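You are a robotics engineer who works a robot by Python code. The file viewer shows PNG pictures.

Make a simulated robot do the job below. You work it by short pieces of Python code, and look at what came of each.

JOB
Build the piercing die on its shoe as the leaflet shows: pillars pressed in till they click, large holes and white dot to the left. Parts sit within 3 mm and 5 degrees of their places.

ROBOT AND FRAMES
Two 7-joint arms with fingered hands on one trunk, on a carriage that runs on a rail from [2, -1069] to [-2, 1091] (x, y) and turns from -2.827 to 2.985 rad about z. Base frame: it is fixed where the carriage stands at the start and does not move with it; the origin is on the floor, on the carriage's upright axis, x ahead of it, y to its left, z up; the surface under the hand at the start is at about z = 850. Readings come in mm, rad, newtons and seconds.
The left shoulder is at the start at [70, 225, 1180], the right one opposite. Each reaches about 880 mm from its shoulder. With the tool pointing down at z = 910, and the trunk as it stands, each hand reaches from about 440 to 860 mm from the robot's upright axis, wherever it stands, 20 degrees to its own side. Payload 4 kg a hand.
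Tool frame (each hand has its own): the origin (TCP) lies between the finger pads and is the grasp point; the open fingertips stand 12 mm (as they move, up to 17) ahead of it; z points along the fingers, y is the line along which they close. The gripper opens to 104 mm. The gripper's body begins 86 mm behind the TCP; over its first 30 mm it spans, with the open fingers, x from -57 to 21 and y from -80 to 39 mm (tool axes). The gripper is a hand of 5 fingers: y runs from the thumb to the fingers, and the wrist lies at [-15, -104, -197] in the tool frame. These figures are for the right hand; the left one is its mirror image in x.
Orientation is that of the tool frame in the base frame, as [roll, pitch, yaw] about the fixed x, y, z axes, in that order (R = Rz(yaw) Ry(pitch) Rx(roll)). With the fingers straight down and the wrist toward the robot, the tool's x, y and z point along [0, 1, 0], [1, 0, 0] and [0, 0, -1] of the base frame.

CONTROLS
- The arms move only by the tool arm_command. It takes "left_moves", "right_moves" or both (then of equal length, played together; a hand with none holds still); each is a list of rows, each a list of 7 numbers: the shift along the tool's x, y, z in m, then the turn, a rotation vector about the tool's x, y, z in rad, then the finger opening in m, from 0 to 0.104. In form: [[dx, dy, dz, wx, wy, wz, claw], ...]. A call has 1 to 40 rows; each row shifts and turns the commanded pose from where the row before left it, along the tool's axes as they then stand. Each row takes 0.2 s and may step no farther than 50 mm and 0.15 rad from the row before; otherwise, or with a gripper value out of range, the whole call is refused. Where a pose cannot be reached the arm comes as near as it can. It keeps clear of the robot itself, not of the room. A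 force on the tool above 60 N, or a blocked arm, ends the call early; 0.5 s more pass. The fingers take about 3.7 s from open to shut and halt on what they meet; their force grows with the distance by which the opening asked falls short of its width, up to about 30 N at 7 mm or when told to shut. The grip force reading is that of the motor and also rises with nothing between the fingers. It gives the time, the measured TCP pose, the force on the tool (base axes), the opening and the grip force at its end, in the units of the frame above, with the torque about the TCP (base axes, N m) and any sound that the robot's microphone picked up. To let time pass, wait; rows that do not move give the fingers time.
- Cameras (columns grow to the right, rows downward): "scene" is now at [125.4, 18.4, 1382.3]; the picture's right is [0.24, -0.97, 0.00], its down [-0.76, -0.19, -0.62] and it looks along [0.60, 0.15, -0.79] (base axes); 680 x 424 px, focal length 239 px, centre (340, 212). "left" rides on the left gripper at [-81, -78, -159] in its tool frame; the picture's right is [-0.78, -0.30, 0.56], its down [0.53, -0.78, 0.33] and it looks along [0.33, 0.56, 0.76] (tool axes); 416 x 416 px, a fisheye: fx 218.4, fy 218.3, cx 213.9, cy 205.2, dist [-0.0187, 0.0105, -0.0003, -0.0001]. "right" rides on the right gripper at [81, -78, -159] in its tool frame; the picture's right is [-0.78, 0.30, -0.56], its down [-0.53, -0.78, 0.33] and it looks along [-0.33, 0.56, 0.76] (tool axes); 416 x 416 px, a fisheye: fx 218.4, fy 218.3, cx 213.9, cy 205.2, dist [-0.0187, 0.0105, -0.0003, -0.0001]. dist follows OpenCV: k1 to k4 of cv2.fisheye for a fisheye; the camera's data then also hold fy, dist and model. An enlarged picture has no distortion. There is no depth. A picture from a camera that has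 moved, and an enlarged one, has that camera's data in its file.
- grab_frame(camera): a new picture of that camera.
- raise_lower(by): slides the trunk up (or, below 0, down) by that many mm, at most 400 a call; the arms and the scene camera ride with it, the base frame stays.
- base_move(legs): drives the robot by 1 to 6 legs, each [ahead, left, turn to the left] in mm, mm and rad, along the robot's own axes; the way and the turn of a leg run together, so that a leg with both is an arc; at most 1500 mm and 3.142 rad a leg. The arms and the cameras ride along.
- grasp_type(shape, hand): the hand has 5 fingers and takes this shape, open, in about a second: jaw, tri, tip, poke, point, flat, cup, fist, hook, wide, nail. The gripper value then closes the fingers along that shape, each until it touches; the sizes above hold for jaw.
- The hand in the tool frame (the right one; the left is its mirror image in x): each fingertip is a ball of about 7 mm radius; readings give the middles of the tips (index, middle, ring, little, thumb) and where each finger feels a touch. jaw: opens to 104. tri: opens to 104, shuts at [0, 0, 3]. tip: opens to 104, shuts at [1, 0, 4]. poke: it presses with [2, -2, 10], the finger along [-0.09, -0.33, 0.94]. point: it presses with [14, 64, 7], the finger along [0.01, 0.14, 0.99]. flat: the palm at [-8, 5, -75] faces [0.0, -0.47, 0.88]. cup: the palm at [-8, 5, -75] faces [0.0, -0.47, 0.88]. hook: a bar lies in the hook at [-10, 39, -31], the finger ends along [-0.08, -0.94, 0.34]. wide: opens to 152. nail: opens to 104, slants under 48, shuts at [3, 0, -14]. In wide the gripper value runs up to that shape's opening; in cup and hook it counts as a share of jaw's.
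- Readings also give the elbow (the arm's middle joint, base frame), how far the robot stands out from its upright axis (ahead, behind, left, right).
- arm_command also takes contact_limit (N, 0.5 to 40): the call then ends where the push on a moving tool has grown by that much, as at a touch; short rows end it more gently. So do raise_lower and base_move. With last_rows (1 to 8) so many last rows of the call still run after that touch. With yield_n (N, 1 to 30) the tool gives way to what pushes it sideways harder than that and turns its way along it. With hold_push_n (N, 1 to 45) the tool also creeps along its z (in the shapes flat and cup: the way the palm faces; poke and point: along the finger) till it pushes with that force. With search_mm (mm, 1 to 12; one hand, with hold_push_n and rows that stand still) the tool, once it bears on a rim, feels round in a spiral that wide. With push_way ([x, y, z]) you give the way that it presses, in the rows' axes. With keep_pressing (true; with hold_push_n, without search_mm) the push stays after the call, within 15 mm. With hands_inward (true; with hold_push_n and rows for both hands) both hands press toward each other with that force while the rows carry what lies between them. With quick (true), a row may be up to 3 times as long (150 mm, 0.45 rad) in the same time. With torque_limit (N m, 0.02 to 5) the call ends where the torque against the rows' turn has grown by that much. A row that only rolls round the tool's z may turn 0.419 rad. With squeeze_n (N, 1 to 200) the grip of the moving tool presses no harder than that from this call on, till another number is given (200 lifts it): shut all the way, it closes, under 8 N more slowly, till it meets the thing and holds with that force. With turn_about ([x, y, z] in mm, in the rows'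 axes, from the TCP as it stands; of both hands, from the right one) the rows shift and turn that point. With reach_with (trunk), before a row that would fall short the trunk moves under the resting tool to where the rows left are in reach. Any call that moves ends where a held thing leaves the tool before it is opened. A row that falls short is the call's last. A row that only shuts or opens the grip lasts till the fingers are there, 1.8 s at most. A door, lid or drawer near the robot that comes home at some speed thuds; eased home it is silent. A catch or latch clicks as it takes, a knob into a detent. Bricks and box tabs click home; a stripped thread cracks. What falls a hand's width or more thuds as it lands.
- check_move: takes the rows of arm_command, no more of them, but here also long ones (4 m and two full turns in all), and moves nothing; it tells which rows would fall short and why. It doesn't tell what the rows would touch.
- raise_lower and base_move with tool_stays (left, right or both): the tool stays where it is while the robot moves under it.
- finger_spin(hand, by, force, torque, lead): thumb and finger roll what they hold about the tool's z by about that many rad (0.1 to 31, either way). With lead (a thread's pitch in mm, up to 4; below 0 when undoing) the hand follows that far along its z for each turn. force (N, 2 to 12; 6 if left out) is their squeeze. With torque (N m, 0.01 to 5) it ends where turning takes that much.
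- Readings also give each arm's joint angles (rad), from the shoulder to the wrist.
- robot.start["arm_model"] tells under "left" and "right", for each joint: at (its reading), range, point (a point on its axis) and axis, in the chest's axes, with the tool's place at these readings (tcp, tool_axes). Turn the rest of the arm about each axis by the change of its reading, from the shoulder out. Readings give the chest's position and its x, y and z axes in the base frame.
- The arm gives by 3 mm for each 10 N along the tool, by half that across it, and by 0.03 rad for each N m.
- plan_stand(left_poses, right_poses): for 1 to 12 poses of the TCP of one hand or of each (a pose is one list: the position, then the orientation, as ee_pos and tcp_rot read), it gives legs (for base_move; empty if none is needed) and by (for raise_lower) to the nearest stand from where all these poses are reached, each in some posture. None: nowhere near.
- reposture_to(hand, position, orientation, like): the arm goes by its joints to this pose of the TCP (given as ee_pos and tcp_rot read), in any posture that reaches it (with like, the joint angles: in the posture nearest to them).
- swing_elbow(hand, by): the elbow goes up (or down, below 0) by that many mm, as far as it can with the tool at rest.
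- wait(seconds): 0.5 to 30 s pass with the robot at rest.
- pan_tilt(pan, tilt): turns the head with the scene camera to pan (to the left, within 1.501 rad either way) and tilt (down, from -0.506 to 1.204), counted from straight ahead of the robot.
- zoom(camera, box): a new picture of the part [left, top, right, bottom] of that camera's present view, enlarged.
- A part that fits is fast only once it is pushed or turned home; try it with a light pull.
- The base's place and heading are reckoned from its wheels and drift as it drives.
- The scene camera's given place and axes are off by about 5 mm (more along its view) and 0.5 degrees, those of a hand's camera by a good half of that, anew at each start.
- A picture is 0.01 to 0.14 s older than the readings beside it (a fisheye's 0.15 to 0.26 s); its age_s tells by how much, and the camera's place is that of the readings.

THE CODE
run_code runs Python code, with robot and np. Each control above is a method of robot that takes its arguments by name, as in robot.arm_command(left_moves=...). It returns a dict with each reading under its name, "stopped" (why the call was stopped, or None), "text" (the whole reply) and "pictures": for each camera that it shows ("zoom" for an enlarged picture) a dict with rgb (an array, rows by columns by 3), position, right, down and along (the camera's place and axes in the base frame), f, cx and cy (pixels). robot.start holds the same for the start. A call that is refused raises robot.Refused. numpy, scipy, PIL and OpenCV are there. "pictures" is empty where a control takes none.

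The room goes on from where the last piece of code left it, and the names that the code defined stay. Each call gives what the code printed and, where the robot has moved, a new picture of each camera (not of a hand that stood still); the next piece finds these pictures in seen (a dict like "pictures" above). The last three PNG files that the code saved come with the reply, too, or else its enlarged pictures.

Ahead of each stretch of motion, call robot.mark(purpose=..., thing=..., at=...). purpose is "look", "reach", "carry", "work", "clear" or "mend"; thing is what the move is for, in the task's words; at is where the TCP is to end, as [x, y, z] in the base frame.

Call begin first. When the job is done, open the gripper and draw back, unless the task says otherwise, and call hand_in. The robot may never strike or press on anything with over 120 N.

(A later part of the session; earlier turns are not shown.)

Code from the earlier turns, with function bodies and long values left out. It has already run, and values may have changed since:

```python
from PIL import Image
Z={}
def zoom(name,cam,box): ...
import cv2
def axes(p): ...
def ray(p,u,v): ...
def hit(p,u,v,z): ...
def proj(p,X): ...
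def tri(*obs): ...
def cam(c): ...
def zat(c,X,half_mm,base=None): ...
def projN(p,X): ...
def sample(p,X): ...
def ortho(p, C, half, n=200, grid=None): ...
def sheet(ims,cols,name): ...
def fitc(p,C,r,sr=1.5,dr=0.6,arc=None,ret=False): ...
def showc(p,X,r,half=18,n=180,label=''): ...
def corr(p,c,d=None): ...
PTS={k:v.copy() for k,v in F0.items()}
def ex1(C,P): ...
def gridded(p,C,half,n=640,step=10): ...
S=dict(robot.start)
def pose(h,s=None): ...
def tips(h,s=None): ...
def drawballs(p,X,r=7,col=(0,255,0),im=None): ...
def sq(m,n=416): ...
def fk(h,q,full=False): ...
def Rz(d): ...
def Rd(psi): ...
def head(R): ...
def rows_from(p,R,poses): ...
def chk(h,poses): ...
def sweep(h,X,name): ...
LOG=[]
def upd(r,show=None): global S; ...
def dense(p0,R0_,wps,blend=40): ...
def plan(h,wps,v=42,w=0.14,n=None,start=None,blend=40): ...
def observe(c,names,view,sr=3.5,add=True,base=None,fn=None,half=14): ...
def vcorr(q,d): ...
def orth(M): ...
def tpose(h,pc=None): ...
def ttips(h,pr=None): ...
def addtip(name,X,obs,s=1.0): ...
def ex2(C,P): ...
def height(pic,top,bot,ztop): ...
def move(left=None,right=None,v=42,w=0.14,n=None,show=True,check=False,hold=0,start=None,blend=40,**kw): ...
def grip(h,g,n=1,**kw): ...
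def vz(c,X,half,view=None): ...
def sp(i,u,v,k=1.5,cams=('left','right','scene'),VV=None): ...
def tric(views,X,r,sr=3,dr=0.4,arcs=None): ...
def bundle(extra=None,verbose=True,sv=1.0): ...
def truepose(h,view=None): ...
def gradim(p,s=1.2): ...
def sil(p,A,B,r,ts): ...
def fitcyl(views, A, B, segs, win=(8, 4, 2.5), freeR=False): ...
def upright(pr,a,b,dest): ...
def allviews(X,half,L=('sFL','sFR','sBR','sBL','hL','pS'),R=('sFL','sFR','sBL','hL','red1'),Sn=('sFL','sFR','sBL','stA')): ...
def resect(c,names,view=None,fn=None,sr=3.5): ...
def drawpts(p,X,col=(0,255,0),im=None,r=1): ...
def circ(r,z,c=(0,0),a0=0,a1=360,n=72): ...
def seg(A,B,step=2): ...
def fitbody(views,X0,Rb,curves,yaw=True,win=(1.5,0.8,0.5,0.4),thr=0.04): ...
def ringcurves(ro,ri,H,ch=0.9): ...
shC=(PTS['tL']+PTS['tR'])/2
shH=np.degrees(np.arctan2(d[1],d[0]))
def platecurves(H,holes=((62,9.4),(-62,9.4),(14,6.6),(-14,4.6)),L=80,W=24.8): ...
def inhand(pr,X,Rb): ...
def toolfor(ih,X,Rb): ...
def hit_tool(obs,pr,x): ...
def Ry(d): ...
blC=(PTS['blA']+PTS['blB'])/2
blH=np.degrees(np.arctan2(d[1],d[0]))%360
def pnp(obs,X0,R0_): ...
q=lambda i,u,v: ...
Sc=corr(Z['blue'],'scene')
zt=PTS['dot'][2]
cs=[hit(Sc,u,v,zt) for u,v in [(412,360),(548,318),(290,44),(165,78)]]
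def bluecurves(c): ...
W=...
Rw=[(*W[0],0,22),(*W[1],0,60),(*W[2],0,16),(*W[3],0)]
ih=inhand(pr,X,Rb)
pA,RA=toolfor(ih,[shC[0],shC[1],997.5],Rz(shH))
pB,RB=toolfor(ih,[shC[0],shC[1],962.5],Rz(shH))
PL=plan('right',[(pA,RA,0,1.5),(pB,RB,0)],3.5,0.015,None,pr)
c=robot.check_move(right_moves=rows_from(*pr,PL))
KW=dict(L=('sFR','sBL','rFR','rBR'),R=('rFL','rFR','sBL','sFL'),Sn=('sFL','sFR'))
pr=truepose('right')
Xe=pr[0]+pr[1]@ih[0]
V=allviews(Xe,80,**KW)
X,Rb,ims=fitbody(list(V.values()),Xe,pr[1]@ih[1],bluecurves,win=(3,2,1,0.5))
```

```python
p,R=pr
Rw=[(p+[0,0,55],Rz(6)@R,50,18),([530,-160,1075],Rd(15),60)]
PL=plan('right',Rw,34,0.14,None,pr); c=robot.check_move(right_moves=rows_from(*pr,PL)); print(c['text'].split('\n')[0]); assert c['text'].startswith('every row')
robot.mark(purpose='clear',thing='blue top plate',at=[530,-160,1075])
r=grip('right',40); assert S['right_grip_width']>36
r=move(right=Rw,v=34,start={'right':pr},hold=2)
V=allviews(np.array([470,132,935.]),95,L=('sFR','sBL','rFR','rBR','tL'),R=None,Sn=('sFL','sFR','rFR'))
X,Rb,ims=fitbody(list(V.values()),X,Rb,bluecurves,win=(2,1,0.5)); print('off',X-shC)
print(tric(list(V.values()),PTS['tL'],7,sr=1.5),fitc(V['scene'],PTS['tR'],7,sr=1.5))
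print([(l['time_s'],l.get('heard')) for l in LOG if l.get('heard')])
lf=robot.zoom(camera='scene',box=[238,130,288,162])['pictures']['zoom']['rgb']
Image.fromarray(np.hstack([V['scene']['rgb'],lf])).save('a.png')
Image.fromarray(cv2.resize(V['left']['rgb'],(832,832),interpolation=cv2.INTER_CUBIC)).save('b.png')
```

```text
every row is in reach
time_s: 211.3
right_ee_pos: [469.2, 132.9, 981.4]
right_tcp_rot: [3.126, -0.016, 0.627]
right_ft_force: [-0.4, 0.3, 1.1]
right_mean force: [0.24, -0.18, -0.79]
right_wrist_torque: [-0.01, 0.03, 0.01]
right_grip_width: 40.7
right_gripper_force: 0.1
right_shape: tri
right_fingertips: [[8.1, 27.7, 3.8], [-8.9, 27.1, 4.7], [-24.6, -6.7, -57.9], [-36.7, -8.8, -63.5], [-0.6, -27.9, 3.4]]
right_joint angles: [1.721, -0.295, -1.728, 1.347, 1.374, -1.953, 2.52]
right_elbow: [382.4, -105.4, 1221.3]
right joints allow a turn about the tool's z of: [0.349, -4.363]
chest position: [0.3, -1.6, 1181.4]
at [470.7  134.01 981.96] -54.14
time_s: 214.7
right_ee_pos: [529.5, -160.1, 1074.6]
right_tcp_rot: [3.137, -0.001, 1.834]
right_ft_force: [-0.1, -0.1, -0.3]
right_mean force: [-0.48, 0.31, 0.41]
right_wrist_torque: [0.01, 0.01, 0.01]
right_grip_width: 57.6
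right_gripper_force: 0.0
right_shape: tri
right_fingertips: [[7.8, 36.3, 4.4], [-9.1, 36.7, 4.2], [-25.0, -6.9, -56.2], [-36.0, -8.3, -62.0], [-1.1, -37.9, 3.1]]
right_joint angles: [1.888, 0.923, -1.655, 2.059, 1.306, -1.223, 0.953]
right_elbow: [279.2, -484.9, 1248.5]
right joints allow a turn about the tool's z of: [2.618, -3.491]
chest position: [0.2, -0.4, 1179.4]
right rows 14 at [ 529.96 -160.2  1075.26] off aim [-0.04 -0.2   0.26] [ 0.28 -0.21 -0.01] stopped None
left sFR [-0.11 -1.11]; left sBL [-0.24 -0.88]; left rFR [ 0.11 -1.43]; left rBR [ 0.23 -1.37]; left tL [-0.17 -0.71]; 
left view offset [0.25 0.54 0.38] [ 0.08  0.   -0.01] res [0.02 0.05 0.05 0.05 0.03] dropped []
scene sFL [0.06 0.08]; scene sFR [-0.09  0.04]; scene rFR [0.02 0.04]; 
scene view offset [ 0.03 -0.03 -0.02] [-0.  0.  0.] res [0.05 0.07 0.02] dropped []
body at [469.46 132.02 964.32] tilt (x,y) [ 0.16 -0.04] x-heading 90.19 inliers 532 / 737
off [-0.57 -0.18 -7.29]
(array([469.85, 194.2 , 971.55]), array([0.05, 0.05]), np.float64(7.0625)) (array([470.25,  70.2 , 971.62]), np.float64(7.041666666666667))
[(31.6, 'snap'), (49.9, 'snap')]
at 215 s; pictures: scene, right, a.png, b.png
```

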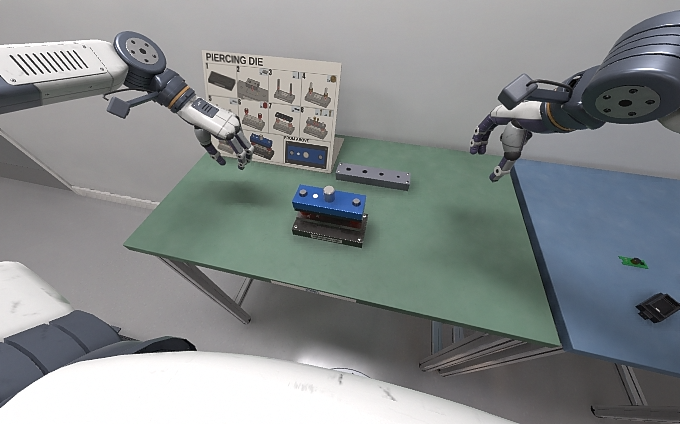

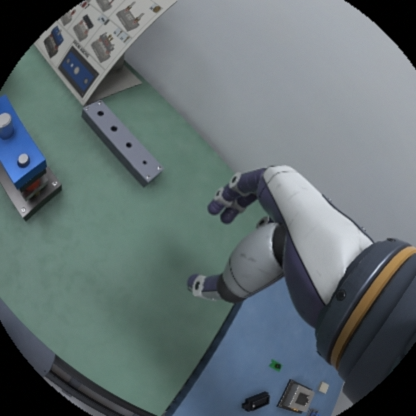

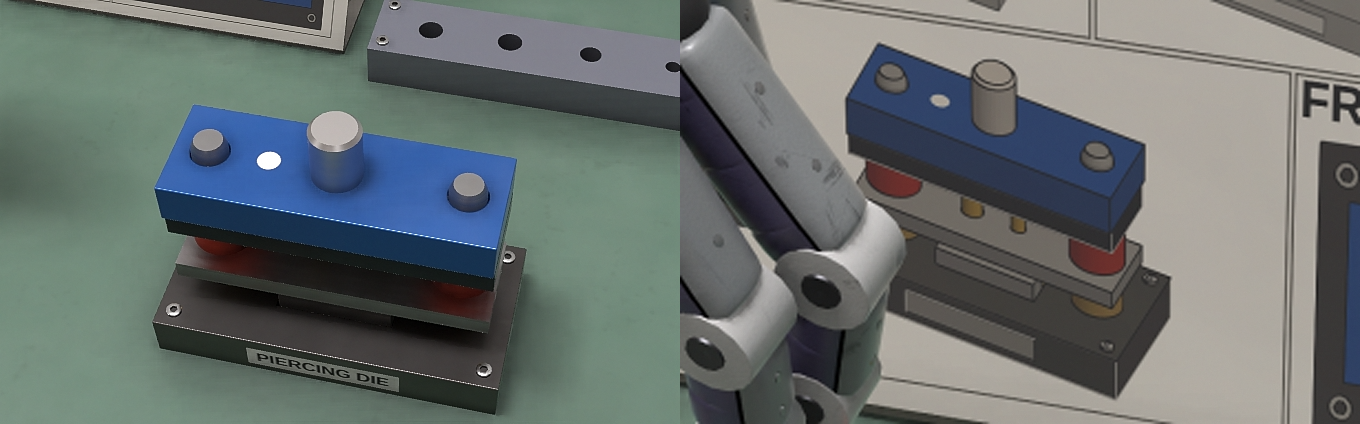

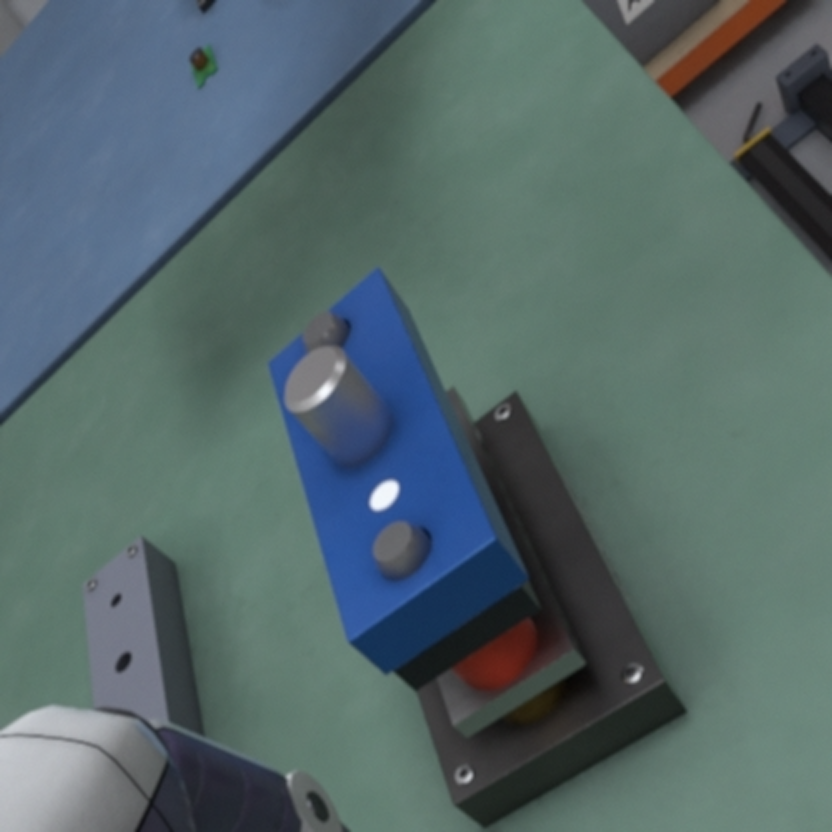

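Request:
hand_in()

```text
Handed in.
```

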